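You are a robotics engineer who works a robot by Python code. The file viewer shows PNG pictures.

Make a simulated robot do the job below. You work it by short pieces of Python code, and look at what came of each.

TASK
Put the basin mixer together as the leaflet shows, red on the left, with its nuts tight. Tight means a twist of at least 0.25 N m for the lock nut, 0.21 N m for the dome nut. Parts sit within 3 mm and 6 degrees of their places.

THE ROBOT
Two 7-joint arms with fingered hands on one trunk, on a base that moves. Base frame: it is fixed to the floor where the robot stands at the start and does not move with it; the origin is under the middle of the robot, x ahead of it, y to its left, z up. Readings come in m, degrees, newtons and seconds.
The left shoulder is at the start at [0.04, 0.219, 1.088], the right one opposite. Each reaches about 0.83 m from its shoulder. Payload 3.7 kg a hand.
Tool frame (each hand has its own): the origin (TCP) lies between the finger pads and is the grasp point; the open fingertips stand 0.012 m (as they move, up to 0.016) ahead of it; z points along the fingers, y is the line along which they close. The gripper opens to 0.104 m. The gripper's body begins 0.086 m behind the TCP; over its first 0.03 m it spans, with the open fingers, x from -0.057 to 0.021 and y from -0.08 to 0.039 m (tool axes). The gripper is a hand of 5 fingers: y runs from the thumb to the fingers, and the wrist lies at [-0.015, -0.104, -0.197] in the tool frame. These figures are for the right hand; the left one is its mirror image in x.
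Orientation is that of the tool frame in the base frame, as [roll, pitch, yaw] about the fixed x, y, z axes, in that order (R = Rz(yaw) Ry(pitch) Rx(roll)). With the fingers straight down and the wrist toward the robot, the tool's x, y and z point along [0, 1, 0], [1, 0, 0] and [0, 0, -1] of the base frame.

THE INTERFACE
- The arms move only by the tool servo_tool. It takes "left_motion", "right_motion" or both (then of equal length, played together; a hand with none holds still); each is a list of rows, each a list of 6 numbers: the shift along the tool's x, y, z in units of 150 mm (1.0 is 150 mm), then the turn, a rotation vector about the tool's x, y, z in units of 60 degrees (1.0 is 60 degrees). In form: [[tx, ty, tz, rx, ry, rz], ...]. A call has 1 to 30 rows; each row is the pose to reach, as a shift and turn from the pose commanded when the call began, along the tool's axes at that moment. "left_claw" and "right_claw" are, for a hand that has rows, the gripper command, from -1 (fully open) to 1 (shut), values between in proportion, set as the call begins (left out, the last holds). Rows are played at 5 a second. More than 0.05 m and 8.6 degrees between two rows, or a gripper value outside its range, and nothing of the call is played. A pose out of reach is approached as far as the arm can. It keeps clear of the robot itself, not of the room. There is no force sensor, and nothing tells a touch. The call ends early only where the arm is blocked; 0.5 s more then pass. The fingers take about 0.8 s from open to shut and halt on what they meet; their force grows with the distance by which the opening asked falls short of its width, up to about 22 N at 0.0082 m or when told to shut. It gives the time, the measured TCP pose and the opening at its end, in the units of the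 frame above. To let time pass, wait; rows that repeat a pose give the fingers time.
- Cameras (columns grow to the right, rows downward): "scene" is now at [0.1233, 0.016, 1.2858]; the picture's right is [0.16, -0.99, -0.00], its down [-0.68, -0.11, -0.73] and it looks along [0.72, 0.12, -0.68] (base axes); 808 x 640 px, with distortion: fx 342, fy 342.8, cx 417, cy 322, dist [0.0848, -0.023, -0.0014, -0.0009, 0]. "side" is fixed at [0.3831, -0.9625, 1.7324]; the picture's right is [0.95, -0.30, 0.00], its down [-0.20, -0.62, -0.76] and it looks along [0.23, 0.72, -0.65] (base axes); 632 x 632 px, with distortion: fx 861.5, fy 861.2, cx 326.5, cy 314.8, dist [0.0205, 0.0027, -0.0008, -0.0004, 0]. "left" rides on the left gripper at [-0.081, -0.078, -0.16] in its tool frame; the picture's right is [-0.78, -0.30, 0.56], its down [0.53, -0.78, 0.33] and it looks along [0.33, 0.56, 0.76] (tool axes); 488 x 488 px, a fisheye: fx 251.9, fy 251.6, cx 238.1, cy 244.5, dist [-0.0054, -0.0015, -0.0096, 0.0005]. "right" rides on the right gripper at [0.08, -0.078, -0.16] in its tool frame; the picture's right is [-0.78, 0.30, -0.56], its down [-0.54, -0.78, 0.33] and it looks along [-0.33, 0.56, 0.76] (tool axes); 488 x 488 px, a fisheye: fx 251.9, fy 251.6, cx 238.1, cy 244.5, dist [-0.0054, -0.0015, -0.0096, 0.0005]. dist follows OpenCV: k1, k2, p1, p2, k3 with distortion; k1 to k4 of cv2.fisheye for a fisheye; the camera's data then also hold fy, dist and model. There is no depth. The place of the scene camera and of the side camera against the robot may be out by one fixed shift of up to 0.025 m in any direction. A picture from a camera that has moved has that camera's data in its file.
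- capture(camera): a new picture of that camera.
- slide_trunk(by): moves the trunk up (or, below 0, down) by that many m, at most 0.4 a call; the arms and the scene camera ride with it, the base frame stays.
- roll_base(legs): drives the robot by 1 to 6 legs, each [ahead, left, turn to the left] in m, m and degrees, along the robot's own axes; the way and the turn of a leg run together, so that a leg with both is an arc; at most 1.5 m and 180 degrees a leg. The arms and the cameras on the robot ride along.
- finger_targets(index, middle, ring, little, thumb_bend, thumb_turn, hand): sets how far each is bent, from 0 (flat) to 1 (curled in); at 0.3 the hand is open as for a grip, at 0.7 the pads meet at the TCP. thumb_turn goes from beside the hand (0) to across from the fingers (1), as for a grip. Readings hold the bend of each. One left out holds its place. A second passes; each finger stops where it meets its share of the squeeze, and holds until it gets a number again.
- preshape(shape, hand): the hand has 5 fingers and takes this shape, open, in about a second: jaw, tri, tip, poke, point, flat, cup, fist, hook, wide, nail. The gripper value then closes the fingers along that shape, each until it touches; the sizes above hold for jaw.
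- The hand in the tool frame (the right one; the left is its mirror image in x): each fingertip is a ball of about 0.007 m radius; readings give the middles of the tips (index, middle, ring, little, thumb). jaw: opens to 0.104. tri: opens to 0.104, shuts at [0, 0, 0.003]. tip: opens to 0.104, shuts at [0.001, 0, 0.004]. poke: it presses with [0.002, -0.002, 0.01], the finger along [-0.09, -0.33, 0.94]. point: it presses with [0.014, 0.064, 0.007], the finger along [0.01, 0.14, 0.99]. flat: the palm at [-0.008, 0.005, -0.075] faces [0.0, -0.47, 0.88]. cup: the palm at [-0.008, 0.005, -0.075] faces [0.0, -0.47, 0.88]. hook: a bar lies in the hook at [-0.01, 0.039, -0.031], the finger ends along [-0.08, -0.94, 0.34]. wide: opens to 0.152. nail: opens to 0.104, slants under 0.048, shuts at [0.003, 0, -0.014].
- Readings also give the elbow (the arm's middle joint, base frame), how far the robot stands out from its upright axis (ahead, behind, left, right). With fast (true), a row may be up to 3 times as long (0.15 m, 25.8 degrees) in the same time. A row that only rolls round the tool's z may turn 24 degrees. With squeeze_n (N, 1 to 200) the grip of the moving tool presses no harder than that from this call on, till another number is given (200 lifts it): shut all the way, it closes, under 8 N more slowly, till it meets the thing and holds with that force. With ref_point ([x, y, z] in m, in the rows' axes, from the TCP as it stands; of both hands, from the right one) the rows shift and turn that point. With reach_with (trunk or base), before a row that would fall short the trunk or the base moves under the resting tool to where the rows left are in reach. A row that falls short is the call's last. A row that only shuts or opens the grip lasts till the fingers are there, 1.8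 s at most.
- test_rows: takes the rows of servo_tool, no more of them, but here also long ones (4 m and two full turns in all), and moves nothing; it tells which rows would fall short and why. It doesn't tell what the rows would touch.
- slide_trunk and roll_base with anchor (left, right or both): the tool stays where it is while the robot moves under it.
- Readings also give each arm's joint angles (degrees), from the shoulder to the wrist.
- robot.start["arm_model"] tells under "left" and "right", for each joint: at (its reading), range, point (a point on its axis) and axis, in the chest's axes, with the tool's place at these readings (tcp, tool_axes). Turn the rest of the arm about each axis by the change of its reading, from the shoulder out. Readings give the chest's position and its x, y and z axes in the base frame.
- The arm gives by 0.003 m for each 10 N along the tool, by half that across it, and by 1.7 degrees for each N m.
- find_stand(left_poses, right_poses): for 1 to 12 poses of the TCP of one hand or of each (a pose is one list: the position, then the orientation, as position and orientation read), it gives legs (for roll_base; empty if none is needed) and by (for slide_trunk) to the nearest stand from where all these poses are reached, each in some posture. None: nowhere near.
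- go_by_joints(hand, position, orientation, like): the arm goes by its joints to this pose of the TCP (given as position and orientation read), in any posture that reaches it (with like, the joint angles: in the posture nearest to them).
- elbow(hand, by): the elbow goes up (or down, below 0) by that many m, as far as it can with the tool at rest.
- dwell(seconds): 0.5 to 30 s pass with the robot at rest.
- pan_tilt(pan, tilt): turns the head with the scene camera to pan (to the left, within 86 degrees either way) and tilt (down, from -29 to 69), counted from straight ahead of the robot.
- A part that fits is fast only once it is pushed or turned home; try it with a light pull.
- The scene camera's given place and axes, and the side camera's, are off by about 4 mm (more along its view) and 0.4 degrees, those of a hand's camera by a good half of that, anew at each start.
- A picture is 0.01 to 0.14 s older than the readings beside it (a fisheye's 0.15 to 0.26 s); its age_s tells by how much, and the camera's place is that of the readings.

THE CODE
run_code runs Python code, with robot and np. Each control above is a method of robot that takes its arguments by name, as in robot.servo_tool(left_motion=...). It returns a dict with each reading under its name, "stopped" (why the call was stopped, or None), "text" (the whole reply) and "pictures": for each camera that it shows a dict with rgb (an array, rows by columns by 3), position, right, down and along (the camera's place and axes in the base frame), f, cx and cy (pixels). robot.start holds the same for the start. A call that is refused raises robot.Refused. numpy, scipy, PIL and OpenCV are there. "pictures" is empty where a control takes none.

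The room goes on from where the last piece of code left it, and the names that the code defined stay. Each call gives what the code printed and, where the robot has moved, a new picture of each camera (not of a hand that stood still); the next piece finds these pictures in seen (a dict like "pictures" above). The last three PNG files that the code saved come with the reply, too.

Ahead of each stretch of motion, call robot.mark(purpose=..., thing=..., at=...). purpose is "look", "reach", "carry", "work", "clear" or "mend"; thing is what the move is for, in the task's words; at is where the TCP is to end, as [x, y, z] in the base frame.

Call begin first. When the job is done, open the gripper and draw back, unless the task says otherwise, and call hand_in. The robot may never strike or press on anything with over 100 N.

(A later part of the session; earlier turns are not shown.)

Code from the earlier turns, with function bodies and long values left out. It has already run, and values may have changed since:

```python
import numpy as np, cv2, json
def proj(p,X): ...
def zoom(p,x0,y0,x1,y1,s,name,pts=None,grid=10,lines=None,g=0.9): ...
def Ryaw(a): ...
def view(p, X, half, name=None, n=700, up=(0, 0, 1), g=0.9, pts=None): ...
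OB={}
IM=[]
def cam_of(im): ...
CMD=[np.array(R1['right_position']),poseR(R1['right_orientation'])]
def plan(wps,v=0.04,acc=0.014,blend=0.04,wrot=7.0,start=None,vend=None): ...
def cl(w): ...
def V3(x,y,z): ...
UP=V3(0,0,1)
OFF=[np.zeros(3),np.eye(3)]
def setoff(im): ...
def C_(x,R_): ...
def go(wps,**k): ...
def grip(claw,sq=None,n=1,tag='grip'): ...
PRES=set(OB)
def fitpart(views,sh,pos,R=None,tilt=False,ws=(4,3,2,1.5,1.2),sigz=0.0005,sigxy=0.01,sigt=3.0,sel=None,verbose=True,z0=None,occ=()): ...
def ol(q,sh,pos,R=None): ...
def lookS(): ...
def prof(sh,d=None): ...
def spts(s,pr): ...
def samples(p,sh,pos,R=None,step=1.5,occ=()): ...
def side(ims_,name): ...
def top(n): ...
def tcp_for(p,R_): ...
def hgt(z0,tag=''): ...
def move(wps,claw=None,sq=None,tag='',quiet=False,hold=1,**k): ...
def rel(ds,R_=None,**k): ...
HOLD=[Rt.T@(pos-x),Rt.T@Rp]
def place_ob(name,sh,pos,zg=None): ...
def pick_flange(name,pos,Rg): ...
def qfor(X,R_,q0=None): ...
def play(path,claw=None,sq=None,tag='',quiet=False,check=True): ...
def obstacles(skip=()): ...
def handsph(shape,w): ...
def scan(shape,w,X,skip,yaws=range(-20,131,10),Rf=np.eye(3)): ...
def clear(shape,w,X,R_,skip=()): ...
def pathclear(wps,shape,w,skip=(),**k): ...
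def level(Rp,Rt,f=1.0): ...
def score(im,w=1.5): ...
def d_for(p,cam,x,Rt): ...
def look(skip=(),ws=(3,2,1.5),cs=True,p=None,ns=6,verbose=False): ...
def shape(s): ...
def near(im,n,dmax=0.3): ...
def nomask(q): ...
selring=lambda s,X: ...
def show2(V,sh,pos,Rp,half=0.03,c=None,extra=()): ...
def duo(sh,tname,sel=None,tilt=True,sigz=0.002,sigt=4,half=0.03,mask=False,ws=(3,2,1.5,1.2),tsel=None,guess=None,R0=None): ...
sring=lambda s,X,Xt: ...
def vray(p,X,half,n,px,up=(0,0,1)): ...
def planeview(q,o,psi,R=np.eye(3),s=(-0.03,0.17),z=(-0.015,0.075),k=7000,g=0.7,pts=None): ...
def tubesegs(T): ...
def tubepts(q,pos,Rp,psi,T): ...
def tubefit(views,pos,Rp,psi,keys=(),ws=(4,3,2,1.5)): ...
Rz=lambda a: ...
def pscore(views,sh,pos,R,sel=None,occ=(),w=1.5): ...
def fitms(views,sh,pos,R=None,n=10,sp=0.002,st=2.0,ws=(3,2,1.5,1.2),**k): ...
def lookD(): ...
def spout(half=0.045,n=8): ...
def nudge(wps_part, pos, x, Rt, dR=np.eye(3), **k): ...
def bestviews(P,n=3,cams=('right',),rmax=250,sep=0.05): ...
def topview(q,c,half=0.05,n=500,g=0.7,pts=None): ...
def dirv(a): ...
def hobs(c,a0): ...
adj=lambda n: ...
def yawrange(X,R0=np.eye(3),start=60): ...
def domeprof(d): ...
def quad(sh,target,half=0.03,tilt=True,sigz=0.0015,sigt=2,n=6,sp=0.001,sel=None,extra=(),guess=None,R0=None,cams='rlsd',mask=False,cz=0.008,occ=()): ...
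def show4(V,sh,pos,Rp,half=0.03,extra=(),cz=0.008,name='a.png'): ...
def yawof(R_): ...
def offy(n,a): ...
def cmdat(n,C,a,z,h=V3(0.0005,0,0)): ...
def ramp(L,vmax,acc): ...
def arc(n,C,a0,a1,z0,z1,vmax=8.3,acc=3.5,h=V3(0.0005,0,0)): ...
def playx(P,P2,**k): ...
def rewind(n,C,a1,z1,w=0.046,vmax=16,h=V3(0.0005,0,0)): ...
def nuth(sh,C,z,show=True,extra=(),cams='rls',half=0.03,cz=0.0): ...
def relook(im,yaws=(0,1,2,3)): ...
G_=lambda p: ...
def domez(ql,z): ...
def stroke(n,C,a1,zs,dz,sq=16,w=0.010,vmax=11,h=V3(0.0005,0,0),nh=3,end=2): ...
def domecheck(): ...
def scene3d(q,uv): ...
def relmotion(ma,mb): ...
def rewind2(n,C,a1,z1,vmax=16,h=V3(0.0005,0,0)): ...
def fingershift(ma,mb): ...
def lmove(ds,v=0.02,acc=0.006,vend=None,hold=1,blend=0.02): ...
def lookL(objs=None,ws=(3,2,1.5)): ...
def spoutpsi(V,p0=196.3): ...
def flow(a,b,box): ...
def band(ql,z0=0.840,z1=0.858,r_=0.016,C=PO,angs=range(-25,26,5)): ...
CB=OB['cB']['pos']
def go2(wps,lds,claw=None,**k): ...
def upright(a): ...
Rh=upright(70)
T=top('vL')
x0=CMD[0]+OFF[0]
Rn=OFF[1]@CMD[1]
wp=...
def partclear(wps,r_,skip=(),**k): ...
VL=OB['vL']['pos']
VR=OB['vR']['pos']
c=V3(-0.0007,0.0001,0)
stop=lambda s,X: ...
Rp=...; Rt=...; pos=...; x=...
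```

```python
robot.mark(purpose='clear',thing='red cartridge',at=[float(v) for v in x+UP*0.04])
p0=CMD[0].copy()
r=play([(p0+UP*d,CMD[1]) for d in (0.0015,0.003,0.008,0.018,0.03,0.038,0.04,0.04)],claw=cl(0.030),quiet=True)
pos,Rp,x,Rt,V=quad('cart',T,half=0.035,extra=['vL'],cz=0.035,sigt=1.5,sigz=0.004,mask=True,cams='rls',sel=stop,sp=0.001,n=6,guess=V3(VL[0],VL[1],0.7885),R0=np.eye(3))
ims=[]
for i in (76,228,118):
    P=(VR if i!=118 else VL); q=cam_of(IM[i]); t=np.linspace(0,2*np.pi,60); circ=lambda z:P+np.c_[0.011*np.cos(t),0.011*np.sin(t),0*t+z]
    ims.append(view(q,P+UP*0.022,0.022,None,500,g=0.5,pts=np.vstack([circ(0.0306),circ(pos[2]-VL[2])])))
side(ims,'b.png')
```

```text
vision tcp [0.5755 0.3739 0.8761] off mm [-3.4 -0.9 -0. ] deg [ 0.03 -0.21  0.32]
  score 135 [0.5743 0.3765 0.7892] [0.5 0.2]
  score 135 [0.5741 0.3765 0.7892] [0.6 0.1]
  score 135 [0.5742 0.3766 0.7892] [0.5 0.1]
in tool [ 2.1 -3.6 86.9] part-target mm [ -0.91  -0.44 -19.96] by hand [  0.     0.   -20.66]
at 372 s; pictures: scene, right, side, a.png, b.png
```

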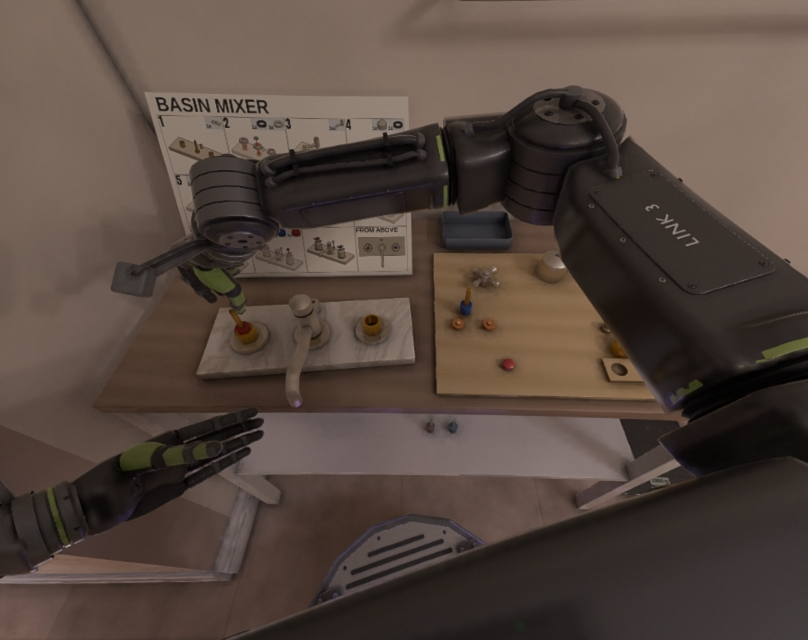

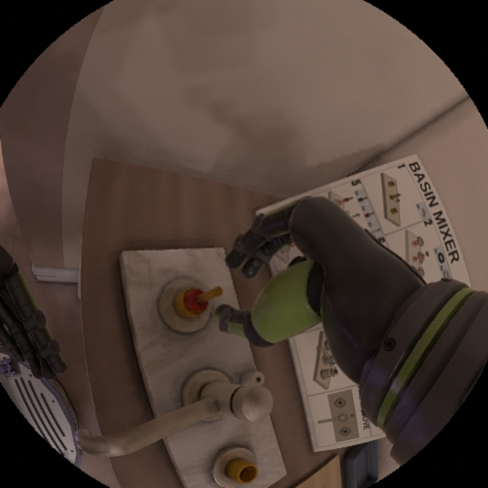

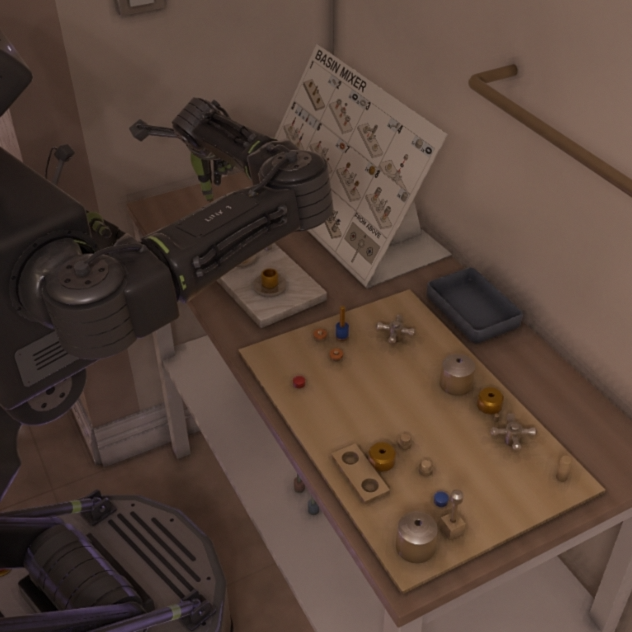

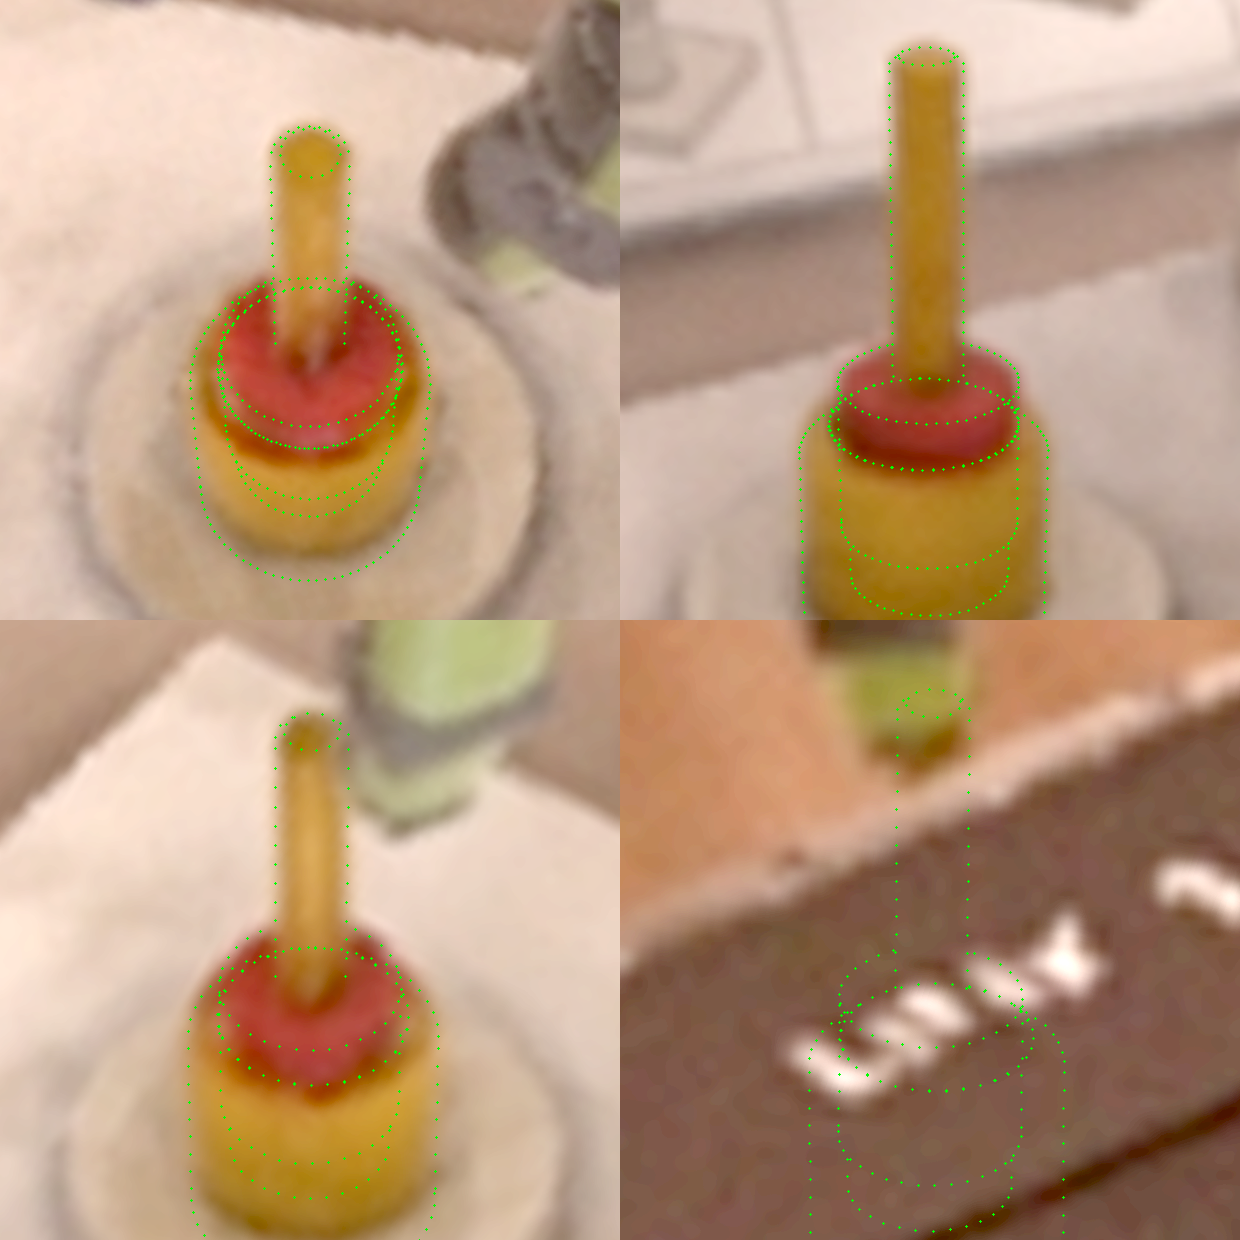

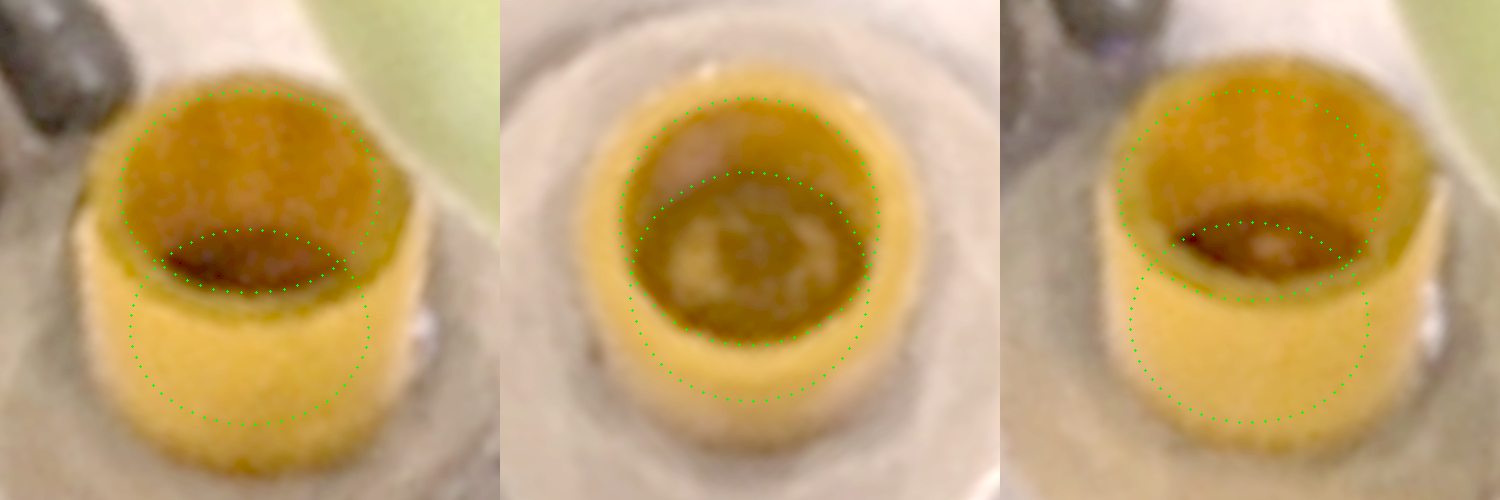

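```python
place_ob('cL','cart',V3(0.5745,0.3767,0.7892))
Rg=Ryaw(52); G=CB+UP*0.057-Rg@V3(0,0.0012,0)
x0=CMD[0]+OFF[0]; Rn=OFF[1]@CMD[1]
wp=[(x0+V3(0.003,-0.01,0.025),Rn),(V3(0.615,0.27,0.915),Ryaw(62)),(V3(0.705,0.06,0.885),Rg),(G+UP*0.024+OFF[0]-V3(-0.0015,0,0.001),Rg)]
c=pathclear(wp,'tri',0.03)
robot.mark(purpose='reach',thing='blue cartridge',at=[float(v) for v in G])
r=go(wp,quiet=True)
m=look(); x,Rt=setoff(m); q=cam_of(m)
pos,Rp=fitpart([q,cam_of(lookS()),cam_of(lookD())],'cart',CB,sigz=0.0002,ws=(2,1.5,1.2)); print(Rt.T@(pos-x))
CB=pos.copy(); G=CB+UP*0.057-Rg@V3(0,0.0012,0)
r=go([(G+UP*0.012,Rg),(G,Rg)],v=0.008,acc=0.004,vend=0.003,blend=0.005,quiet=True)
m0,x,Rt=hgt(CB[2]); h=Rt.T@(CB-x); print(h)
zoom(m0['p'],180,230,290,340,7,'a.png',lines=[ol(cam_of(m0),'cart',CB)],g=0.6)
```

```text
path clearance (12.9, 'cB') at [0.717  0.0284 0.8469] 51 52
vision tcp [0.7157 0.0269 0.8479] off mm [-1.2 -1.5  1. ] deg [-0.06 -0.06  0.54]
cart pos [0.7163 0.0295 0.7669] axis deg [0. 0.] sd [0.2  0.1  0.19] [0. 0.] n [115, 73, 0] mad 0.29
[0.001  0.0026 0.081 ]
 height 58.51 off [-3.5 -0.3  2.5] [-0.19  0.1   0.75]
[-0.0026  0.0019  0.0585]
at 377 s; pictures: scene, right, side, a.png
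```

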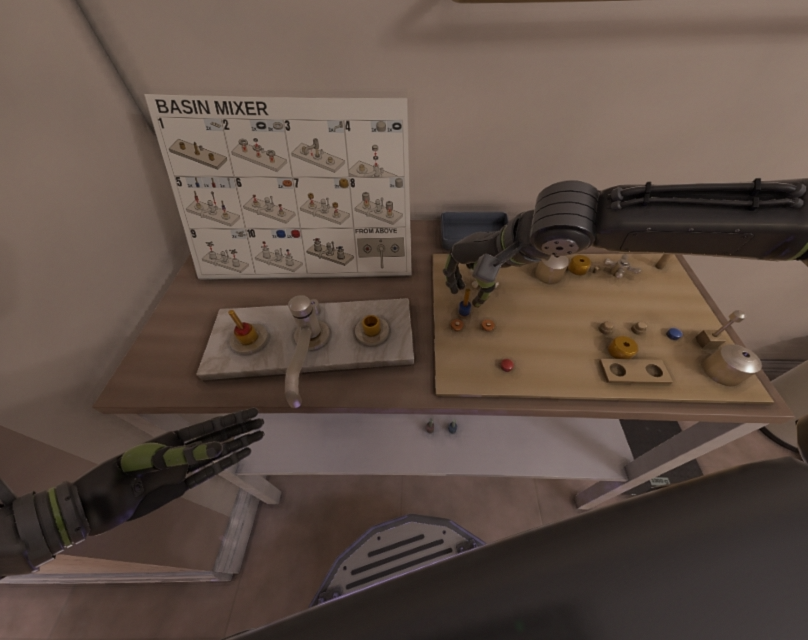

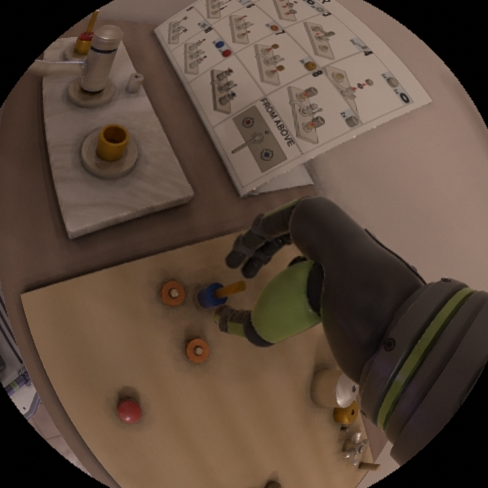

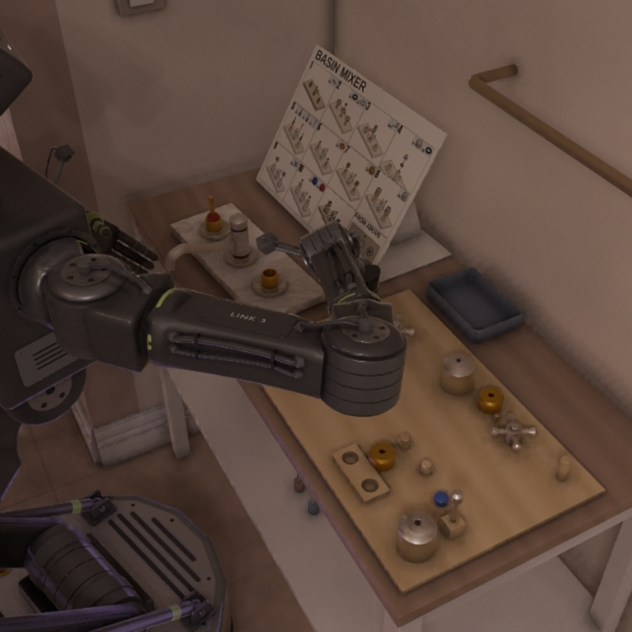

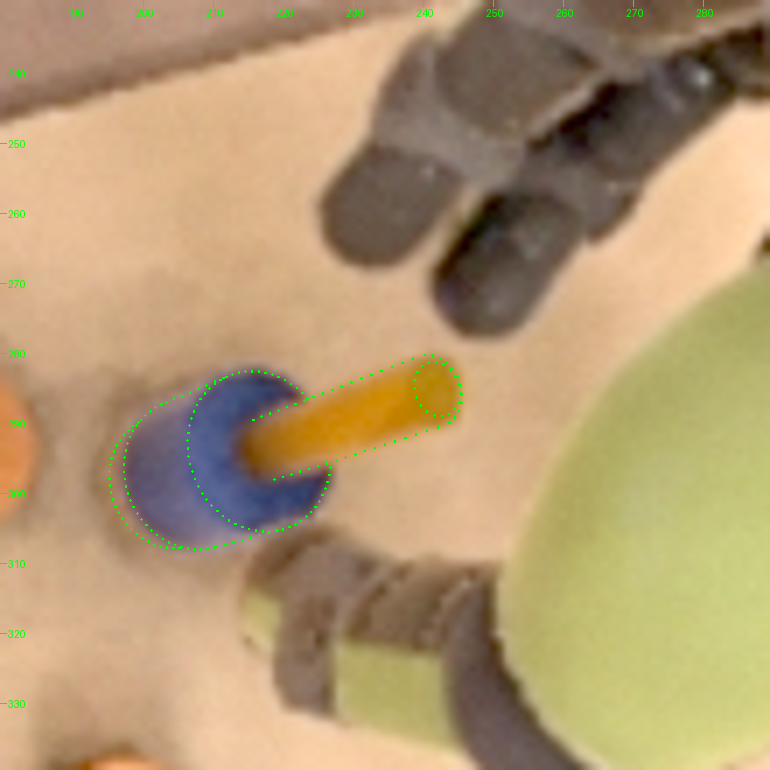

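```python
for k in ['washer','cart','nut','shroud','cap','oring']:
    print(k,prof(k))
```

```text
washer [[0.0013 0.     0.    ]
 [0.0106 0.     1.    ]
 [0.0106 0.0008 1.    ]
 [0.0013 0.0008 0.    ]]
cart [[0.     0.     0.    ]
 [0.0094 0.     0.    ]
 [0.0094 0.007  0.    ]
 [0.0104 0.007  1.    ]
 [0.0104 0.0258 1.    ]
 [0.004  0.0258 0.    ]
 [0.004  0.0641 0.    ]
 [0.003  0.0651 1.    ]
 [0.     0.0651 0.    ]]
nut [[0.     0.     0.    ]
 [0.018  0.     1.    ]
 [0.018  0.0205 0.    ]
 [0.0165 0.022  1.    ]
 [0.0038 0.022  1.    ]
 [0.0038 0.003  0.    ]
 [0.     0.003  0.    ]]
shroud [[0.     0.     0.    ]
 [0.0254 0.     1.    ]
 [0.0254 0.0408 1.    ]
 [0.0052 0.0505 0.    ]
 [0.0042 0.0505 1.    ]
 [0.0042 0.03   0.    ]
 [0.     0.03   0.    ]]
cap [[0.     0.     0.    ]
 [0.0098 0.     1.    ]
 [0.0098 0.0089 1.    ]
 [0.0059 0.0101 0.    ]
 [0.     0.0107 0.    ]]
oring [[0.0086 0.     1.    ]
 [0.0143 0.     1.    ]
 [0.0143 0.005  1.    ]
 [0.0086 0.005  1.    ]]
at 377 s; pictures: none, as the robot has not moved
```

```python
setoff(m0)
d=Rg@V3(-0.0026,0.0007,0.0015); print(d)
robot.mark(purpose='reach',thing='blue cartridge',at=(CMD[0]+d).tolist())
rel([d],v=0.004,acc=0.003,hold=0)
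grip(1.0,5,n=3)
m1=look(skip=('cB',)); x,Rt=setoff(m1); q=cam_of(m1)
pos,Rp=fitpart([q],'cart',CB,tilt=False,sigz=0.0003,sigxy=0.002,ws=(2.5,2,1.5))
print('in tool',(Rt.T@(pos-x)*1e3).round(1))
u,v=proj(q,pos+UP*0.03); zoom(q,u-80,v-80,u+80,v+80,5,'a.png',lines=[ol(q,'cart',pos)],grid=0,g=0.7)
```

```text
vision tcp [0.7132 0.0297 0.8254] off mm [-3.5 -0.3  2.5] deg [-0.19  0.1   0.75]
[ 0.0025 -0.001  -0.0015]
t 377.6 pos [0.7154, 0.0285, 0.8241] read-cmd mm [-3.8 -0.5  2.7] deg [-0.14  0.01  0.54] w 0.0305 q [88.8, 64.9, -101.7, 119.8, 59.1, -48.8, 41.6] elb [0.609, -0.3459, 1.0783]
  tips [[7.7, 21.7, 3.9], [-8.6, 22.4, 4.3], [-25.4, -7.3, -54.3], [-35.9, -9.0, -61.6], [-0.2, -23.0, 2.7]] bend [0.58, 0.59, 0.95, 0.96, 0.58, 1.0]
t 379.7 pos [0.7152, 0.0285, 0.8242] read-cmd mm [-4.  -0.5  2.8] deg [-0.14  0.01  0.54] w 0.0 q [88.8, 64.9, -101.7, 119.8, 59.2, -48.8, 41.6] elb [0.609, -0.3459, 1.0783]
  tips [[9.5, 5.1, 4.4], [-8.6, 6.2, 2.3], [-25.2, -6.7, -61.0], [-36.2, -8.3, -66.1], [0.0, -9.4, 3.4]] bend [0.7, 0.7, 0.98, 0.99, 0.69, 1.0]
vision tcp [0.7166 0.029  0.8227] off mm [-2.6  0.   1.3] deg [-0.17  0.1   0.73]
cart pos [0.7174 0.0286 0.767 ] axis deg [-0.  0.] sd [0.24 0.13 0.3 ] [0. 0.] n [110] mad 0.45
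in tool [-0.9  0.3 55.8]
at 380 s; pictures: scene, right, side, a.png
```

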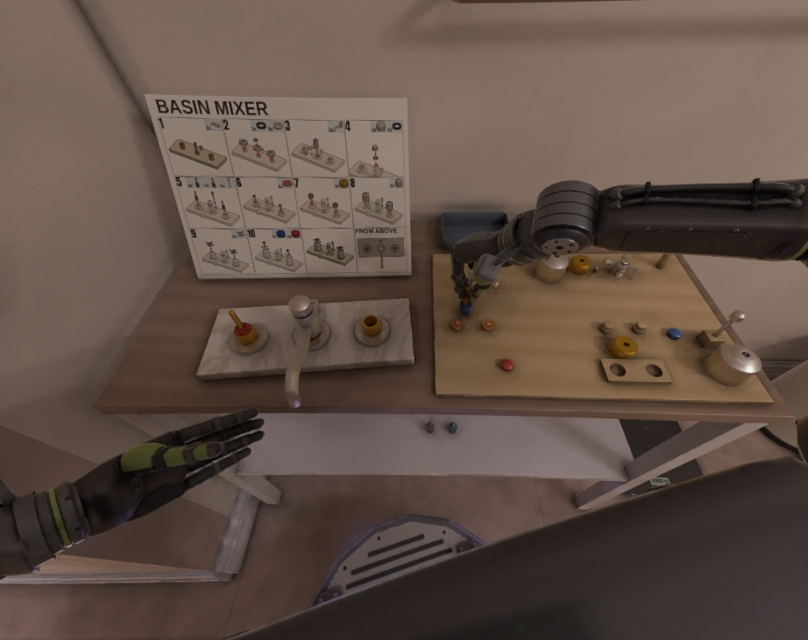

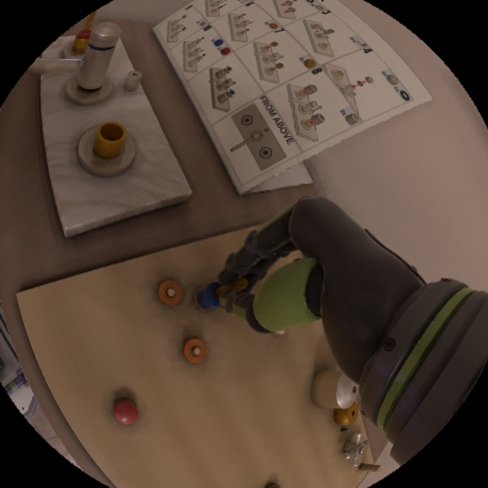

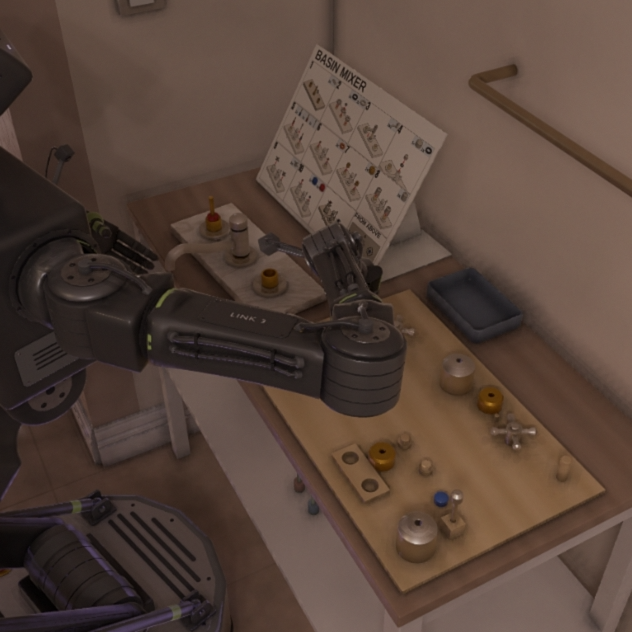

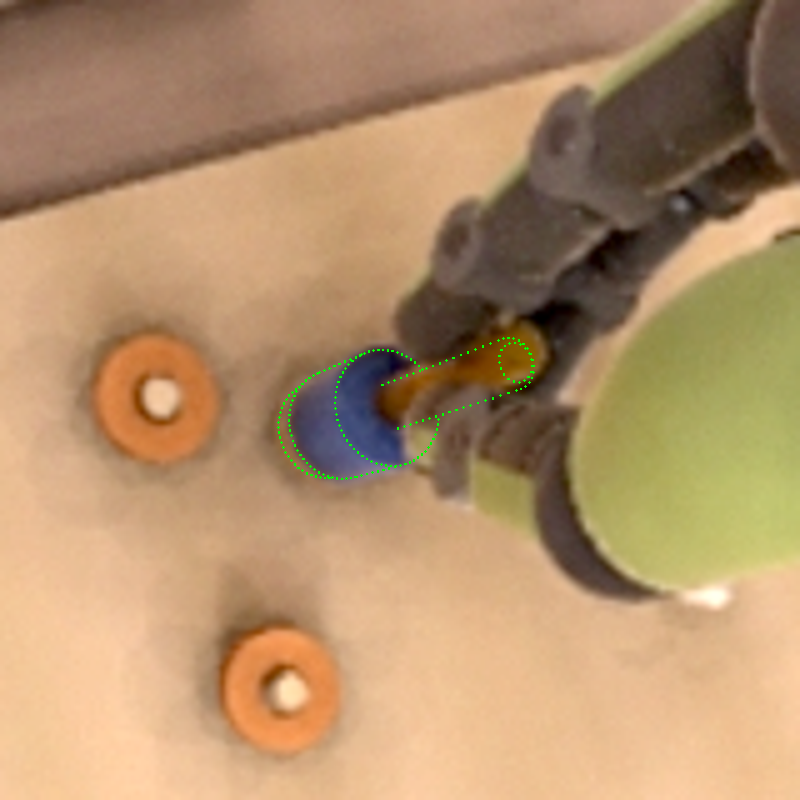

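```python
PRES.discard('cB')
robot.mark(purpose='carry',thing='blue cartridge',at=[0.6333,0.1813,0.845])
rel([V3(0,0,0.020)],v=0.012,acc=0.005,hold=2)
m1=look(); x,Rt=setoff(m1); q=cam_of(m1); qs=cam_of(lookS())
g=x+Rt@V3(-0.0009,0.0003,0.0558)
pos,Rp=fitms([q,qs],'cart',g,tilt=True,sigz=0.001,sigxy=0.003,sigt=4,n=8,sp=0.001)
print('in tool',(Rt.T@(pos-x)*1e3).round(1))
u,v=proj(q,pos+UP*0.03); a=zoom(q,u-70,v-70,u+70,v+70,5,None,lines=[ol(q,'cart',pos,Rp)],grid=0,g=0.7)
P_=spts(samples(qs,'cart',pos,Rp,step=1.0),prof('cart'))[0]@Rp.T+pos
side([a,view(qs,pos+UP*0.03,0.05,None,700,g=0.6,pts=P_)],'a.png')
```

```text
t 381.1 pos [0.7166, 0.0293, 0.8445] read-cmd mm [-2.6  0.3  3.1] deg [-0.14  0.01  0.54] w 0.0 q [91.0, 65.5, -100.3, 120.6, 62.5, -51.1, 40.1] elb [0.6044, -0.3472, 1.0854]
  tips [[8.9, 2.5, 4.1], [-8.6, 6.2, 2.3], [-25.1, -5.5, -63.0], [-37.3, -5.6, -69.1], [0.0, -7.7, 3.0]] bend [0.71, 0.7, 1.0, 1.0, 0.71, 1.0]
vision tcp [0.7165 0.0289 0.8426] off mm [-2.8 -0.1  1.2] deg [-0.16  0.09  0.73]
  score 116 [0.7172 0.028  0.7873] [1.7 2.4]
  score 116 [0.7173 0.028  0.7872] [1.8 2.4]
  score 116 [0.7172 0.028  0.7872] [1.7 2.5]
in tool [-1.2 -0.1 55.3]
at 381 s; pictures: scene, right, side, a.png
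```

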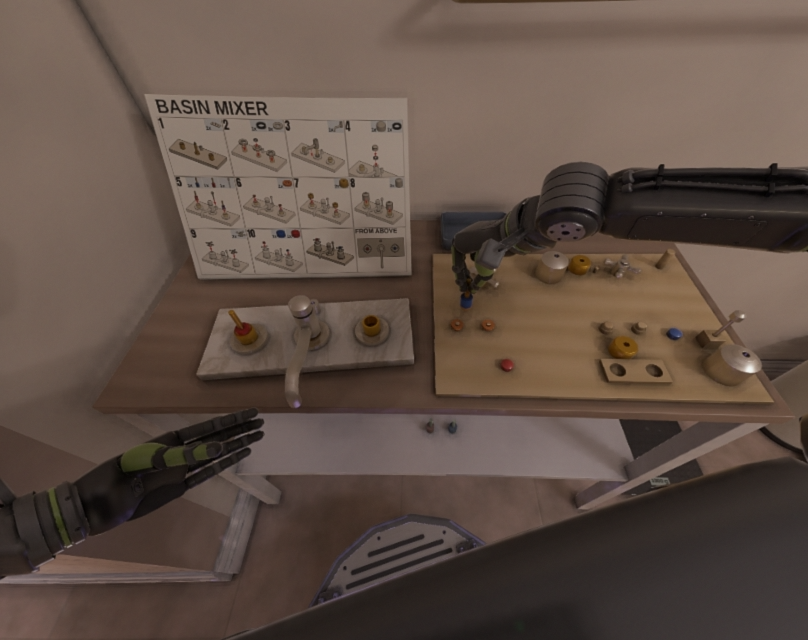

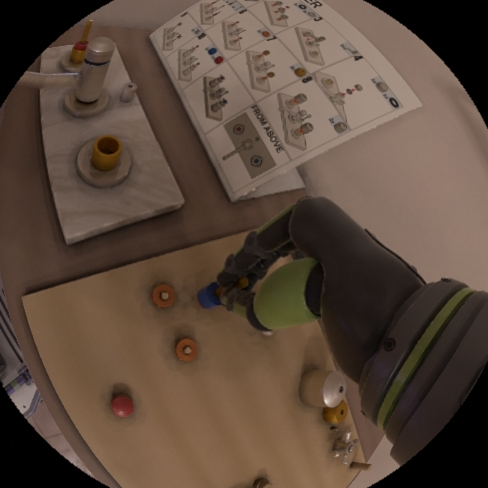

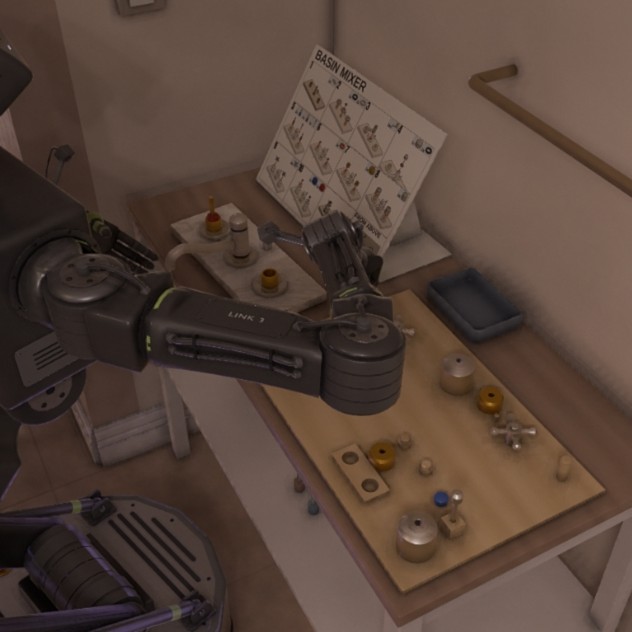

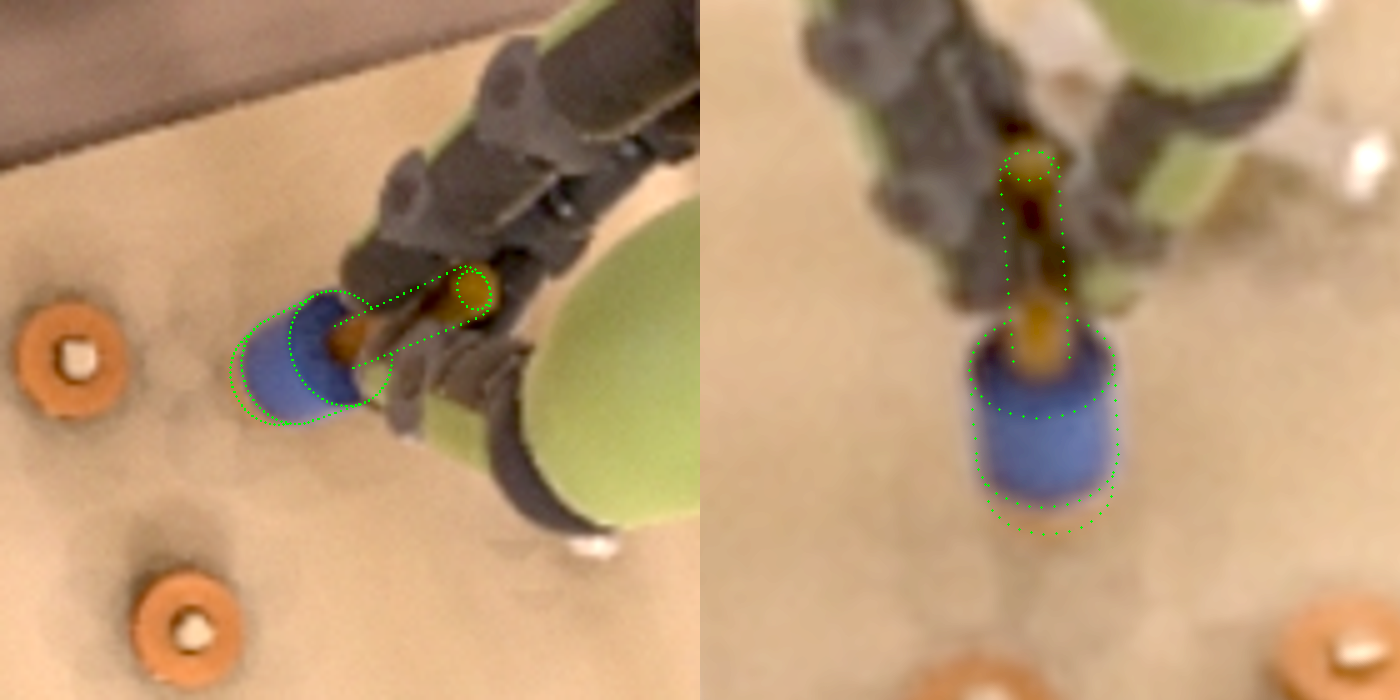

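```python
HOLD[0]=Rt.T@(pos-x); HOLD[1]=Rt.T@Rp
T=top('vR'); print(T)
Ru=upright(50)
OFF[0]=V3(-0.0036,-0.0004,0.0018)
X1=tcp_for(T+UP*0.008,Ru)
wps=[(x+V3(-0.005,0.01,0.04),Ru),(X1+V3(0.008,-0.015,0.022),Ru),(X1,Ru)]
pathclear(wps,'tri',0.008,skip=()); partclear(wps,0.0105)
go(wps,v=0.03,acc=0.005,hold=2)
pos,Rp,x,Rt,V=quad('cart',T,half=0.04,extra=['vR'],cz=0.015,mask=True)
```

```text
[0.6333 0.1813 0.8092]
path clearance (51.0, 'vR') at [0.6344 0.1803 0.8706] 26 27
part clearance (8.0, 'vR')
t 384.9 pos [0.6321, 0.1795, 0.8724] read-cmd mm [-2.3 -0.8  1.8] deg [0.12 0.   0.53] w 0.0 q [91.8, 36.4, -96.4, 121.6, 50.6, -68.2, 71.9] elb [0.6611, -0.1976, 1.0932]
  tips [[8.9, 2.5, 4.1], [-7.8, 6.3, 2.5], [-25.1, -5.8, -62.0], [-36.6, -7.1, -68.1], [0.0, -7.7, 3.0]] bend [0.71, 0.7, 1.0, 1.0, 0.69, 1.0]
vision tcp [0.6314 0.1802 0.8719] off mm [-3.  -0.1  1.2] deg [ 0.13 -0.03  0.74]
  score 68 [0.6342 0.1823 0.8159] [ 0.5 -0.5]
  score 68 [0.6341 0.1823 0.8159] [ 0.6 -0.4]
  score 68 [0.6346 0.182  0.8158] [ 0.1 -0.2]
in tool [-1.   0.4 56.1] part-target mm [0.9  1.05 6.74] by hand [0.69 0.56 7.44]
at 385 s; pictures: scene, right, side, a.png
```

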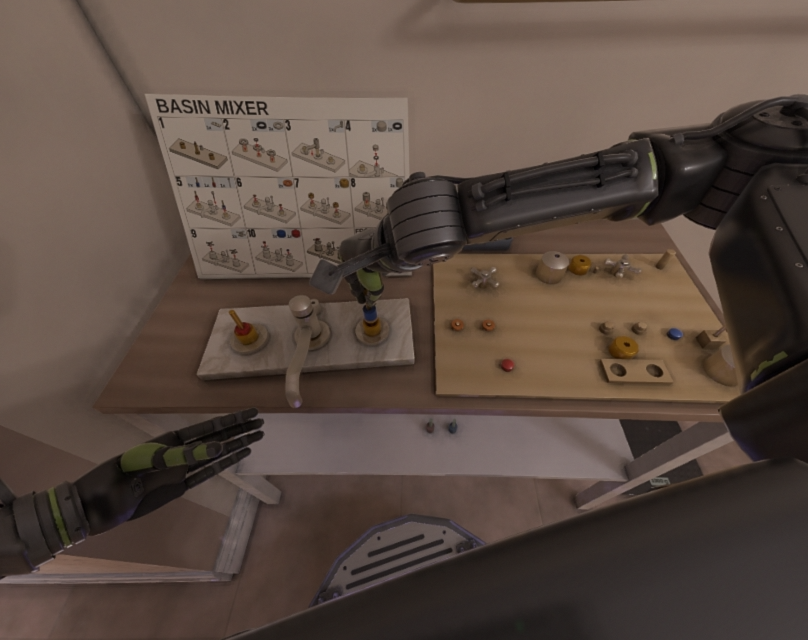

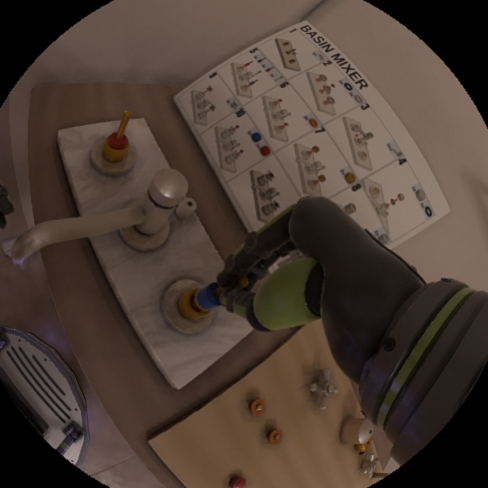

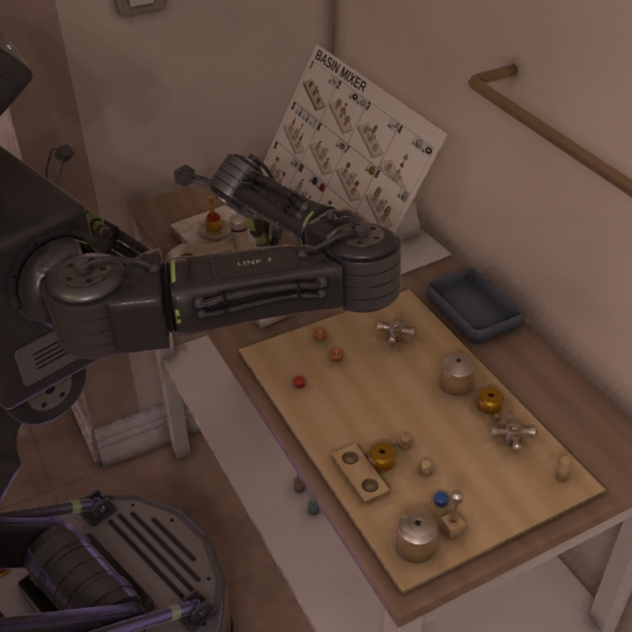

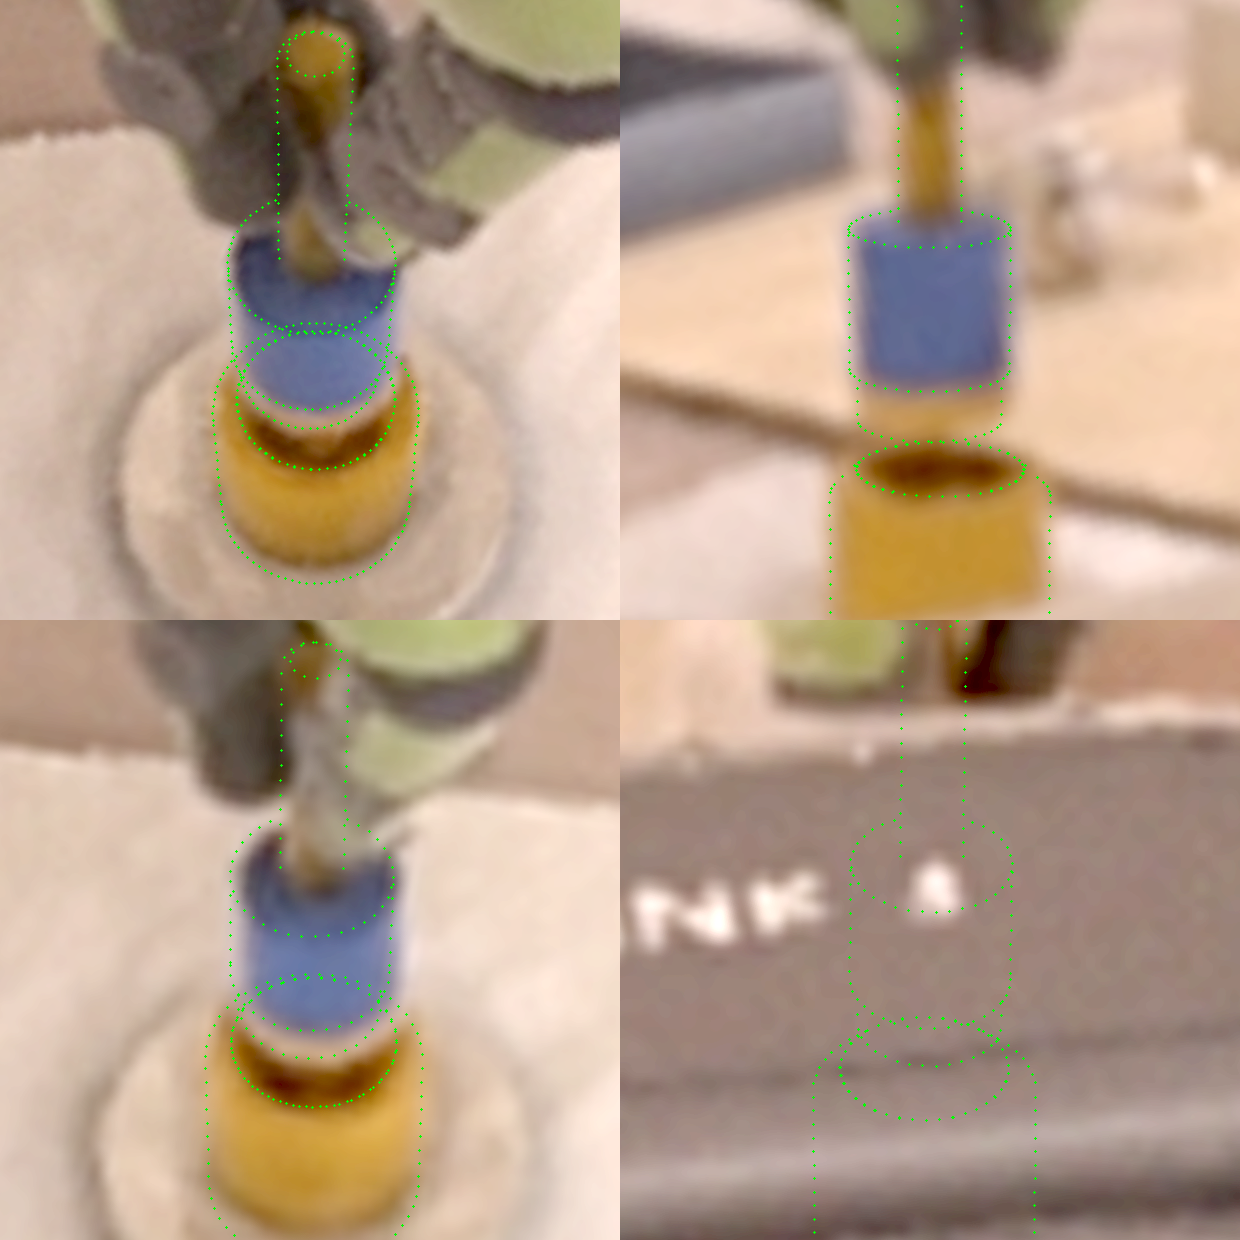

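```python
HOLD[0]=Rt.T@(pos-x); HOLD[1]=Rt.T@Rp
nudge([T+UP*0.003,T-UP*0.005],pos,x,Rt,v=0.004,acc=0.002,blend=0.002,hold=2)
pos,Rp,x,Rt,V=quad('cart',T,half=0.04,extra=['vR'],cz=0.015,mask=True,cams='rls',occ=[('valve',OB['vR']['pos'])])
```

```text
t 386.7 pos [0.6306, 0.1804, 0.8634] read-cmd mm [-2.9  1.2  4.5] deg [ 0.27 -0.13  0.62] w 0.0 q [90.5, 36.2, -96.9, 121.5, 48.6, -67.9, 72.5] elb [0.6604, -0.1958, 1.0847]
  tips [[8.9, 2.5, 4.1], [-9.0, 6.1, 3.7], [-25.5, -4.9, -62.9], [-35.5, -7.3, -69.4], [0.0, -6.7, 1.6]] bend [0.7, 0.7, 1.0, 1.0, 0.69, 1.0]
vision tcp [0.6304 0.1798 0.8627] off mm [-3.1  0.6  3.8] deg [ 0.25 -0.08  0.74]
  score 71 [0.6292 0.1832 0.8089] [ 4.3 -2.1]
  score 55 [0.6334 0.1795 0.8077] [1.2 1.1]
  score 55 [0.6331 0.1797 0.8078] [1.4 0.9]
in tool [ 2.8 -1.3 53.9] part-target mm [-4.14  1.99 -0.26] by hand [-0.03  0.85 -2.39]
at 387 s; pictures: scene, right, side, a.png
```

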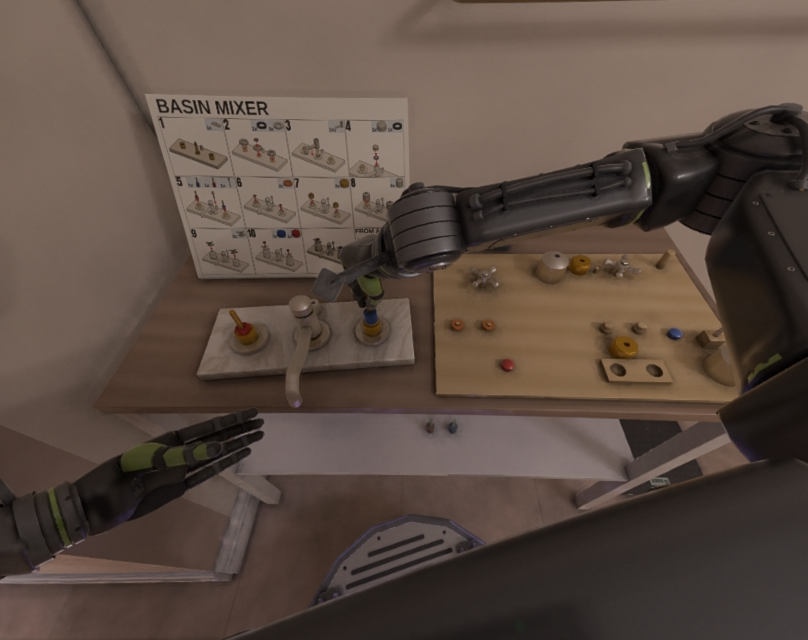

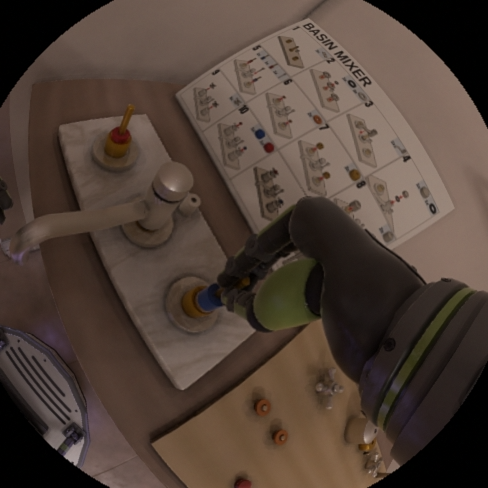

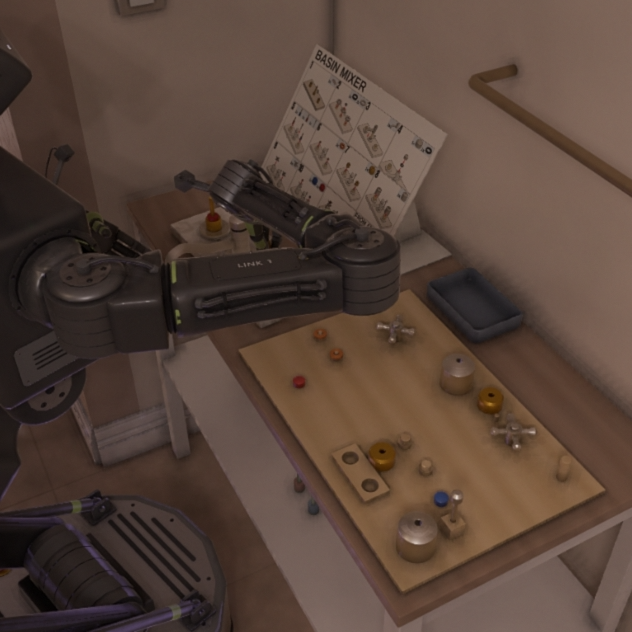

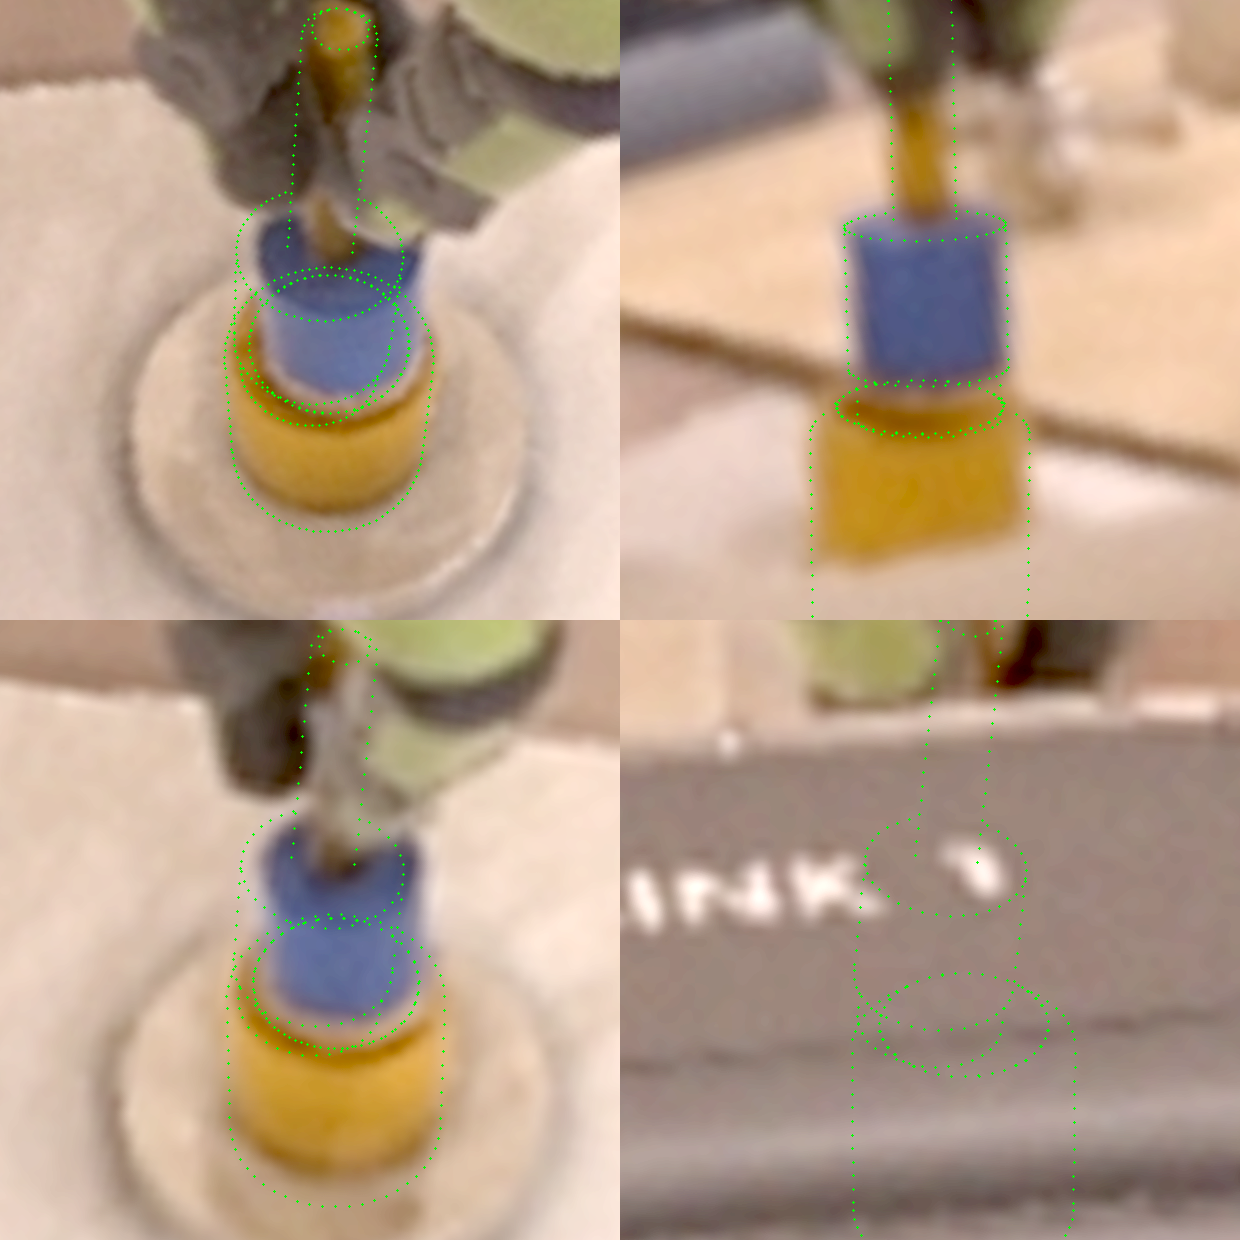

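```python
rel([V3(0,0.0003,0.0045),V3(0,0.0012,0.006)],v=0.004,acc=0.002,blend=0.002,hold=2)
m=look(); x,Rt=setoff(m); V=dict(r=cam_of(m),l=cam_of(lookL()),s=cam_of(lookS()))
g=x+Rt@HOLD[0]; print('by hand',(g-T)*1e3)
ims=[view(V[k],T+UP*0.012,0.035,None,620,g=0.6,pts=np.array([T+UP*z for z in np.arange(-0.03,0.06,0.002)])) for k in 'rls']
side(ims,'a.png')
```

```text
t 388.0 pos [0.6304, 0.1807, 0.867] read-cmd mm [-3.1  0.3  2.1] deg [0.12 0.   0.53] w 0.0 q [90.9, 36.1, -96.5, 121.4, 49.5, -68.2, 72.2] elb [0.6595, -0.1974, 1.0867]
  tips [[8.9, 2.5, 4.1], [-9.0, 6.1, 3.7], [-24.8, -6.1, -62.3], [-35.7, -6.6, -67.6], [-1.3, -8.0, 3.2]] bend [0.7, 0.7, 1.0, 1.0, 0.69, 1.0]
vision tcp [0.6303 0.1802 0.866 ] off mm [-3.2 -0.2  1.1] deg [0.07 0.06 0.73]
by hand [-0.2799  1.0288  0.8185]
at 388 s; pictures: scene, right, side, a.png
```

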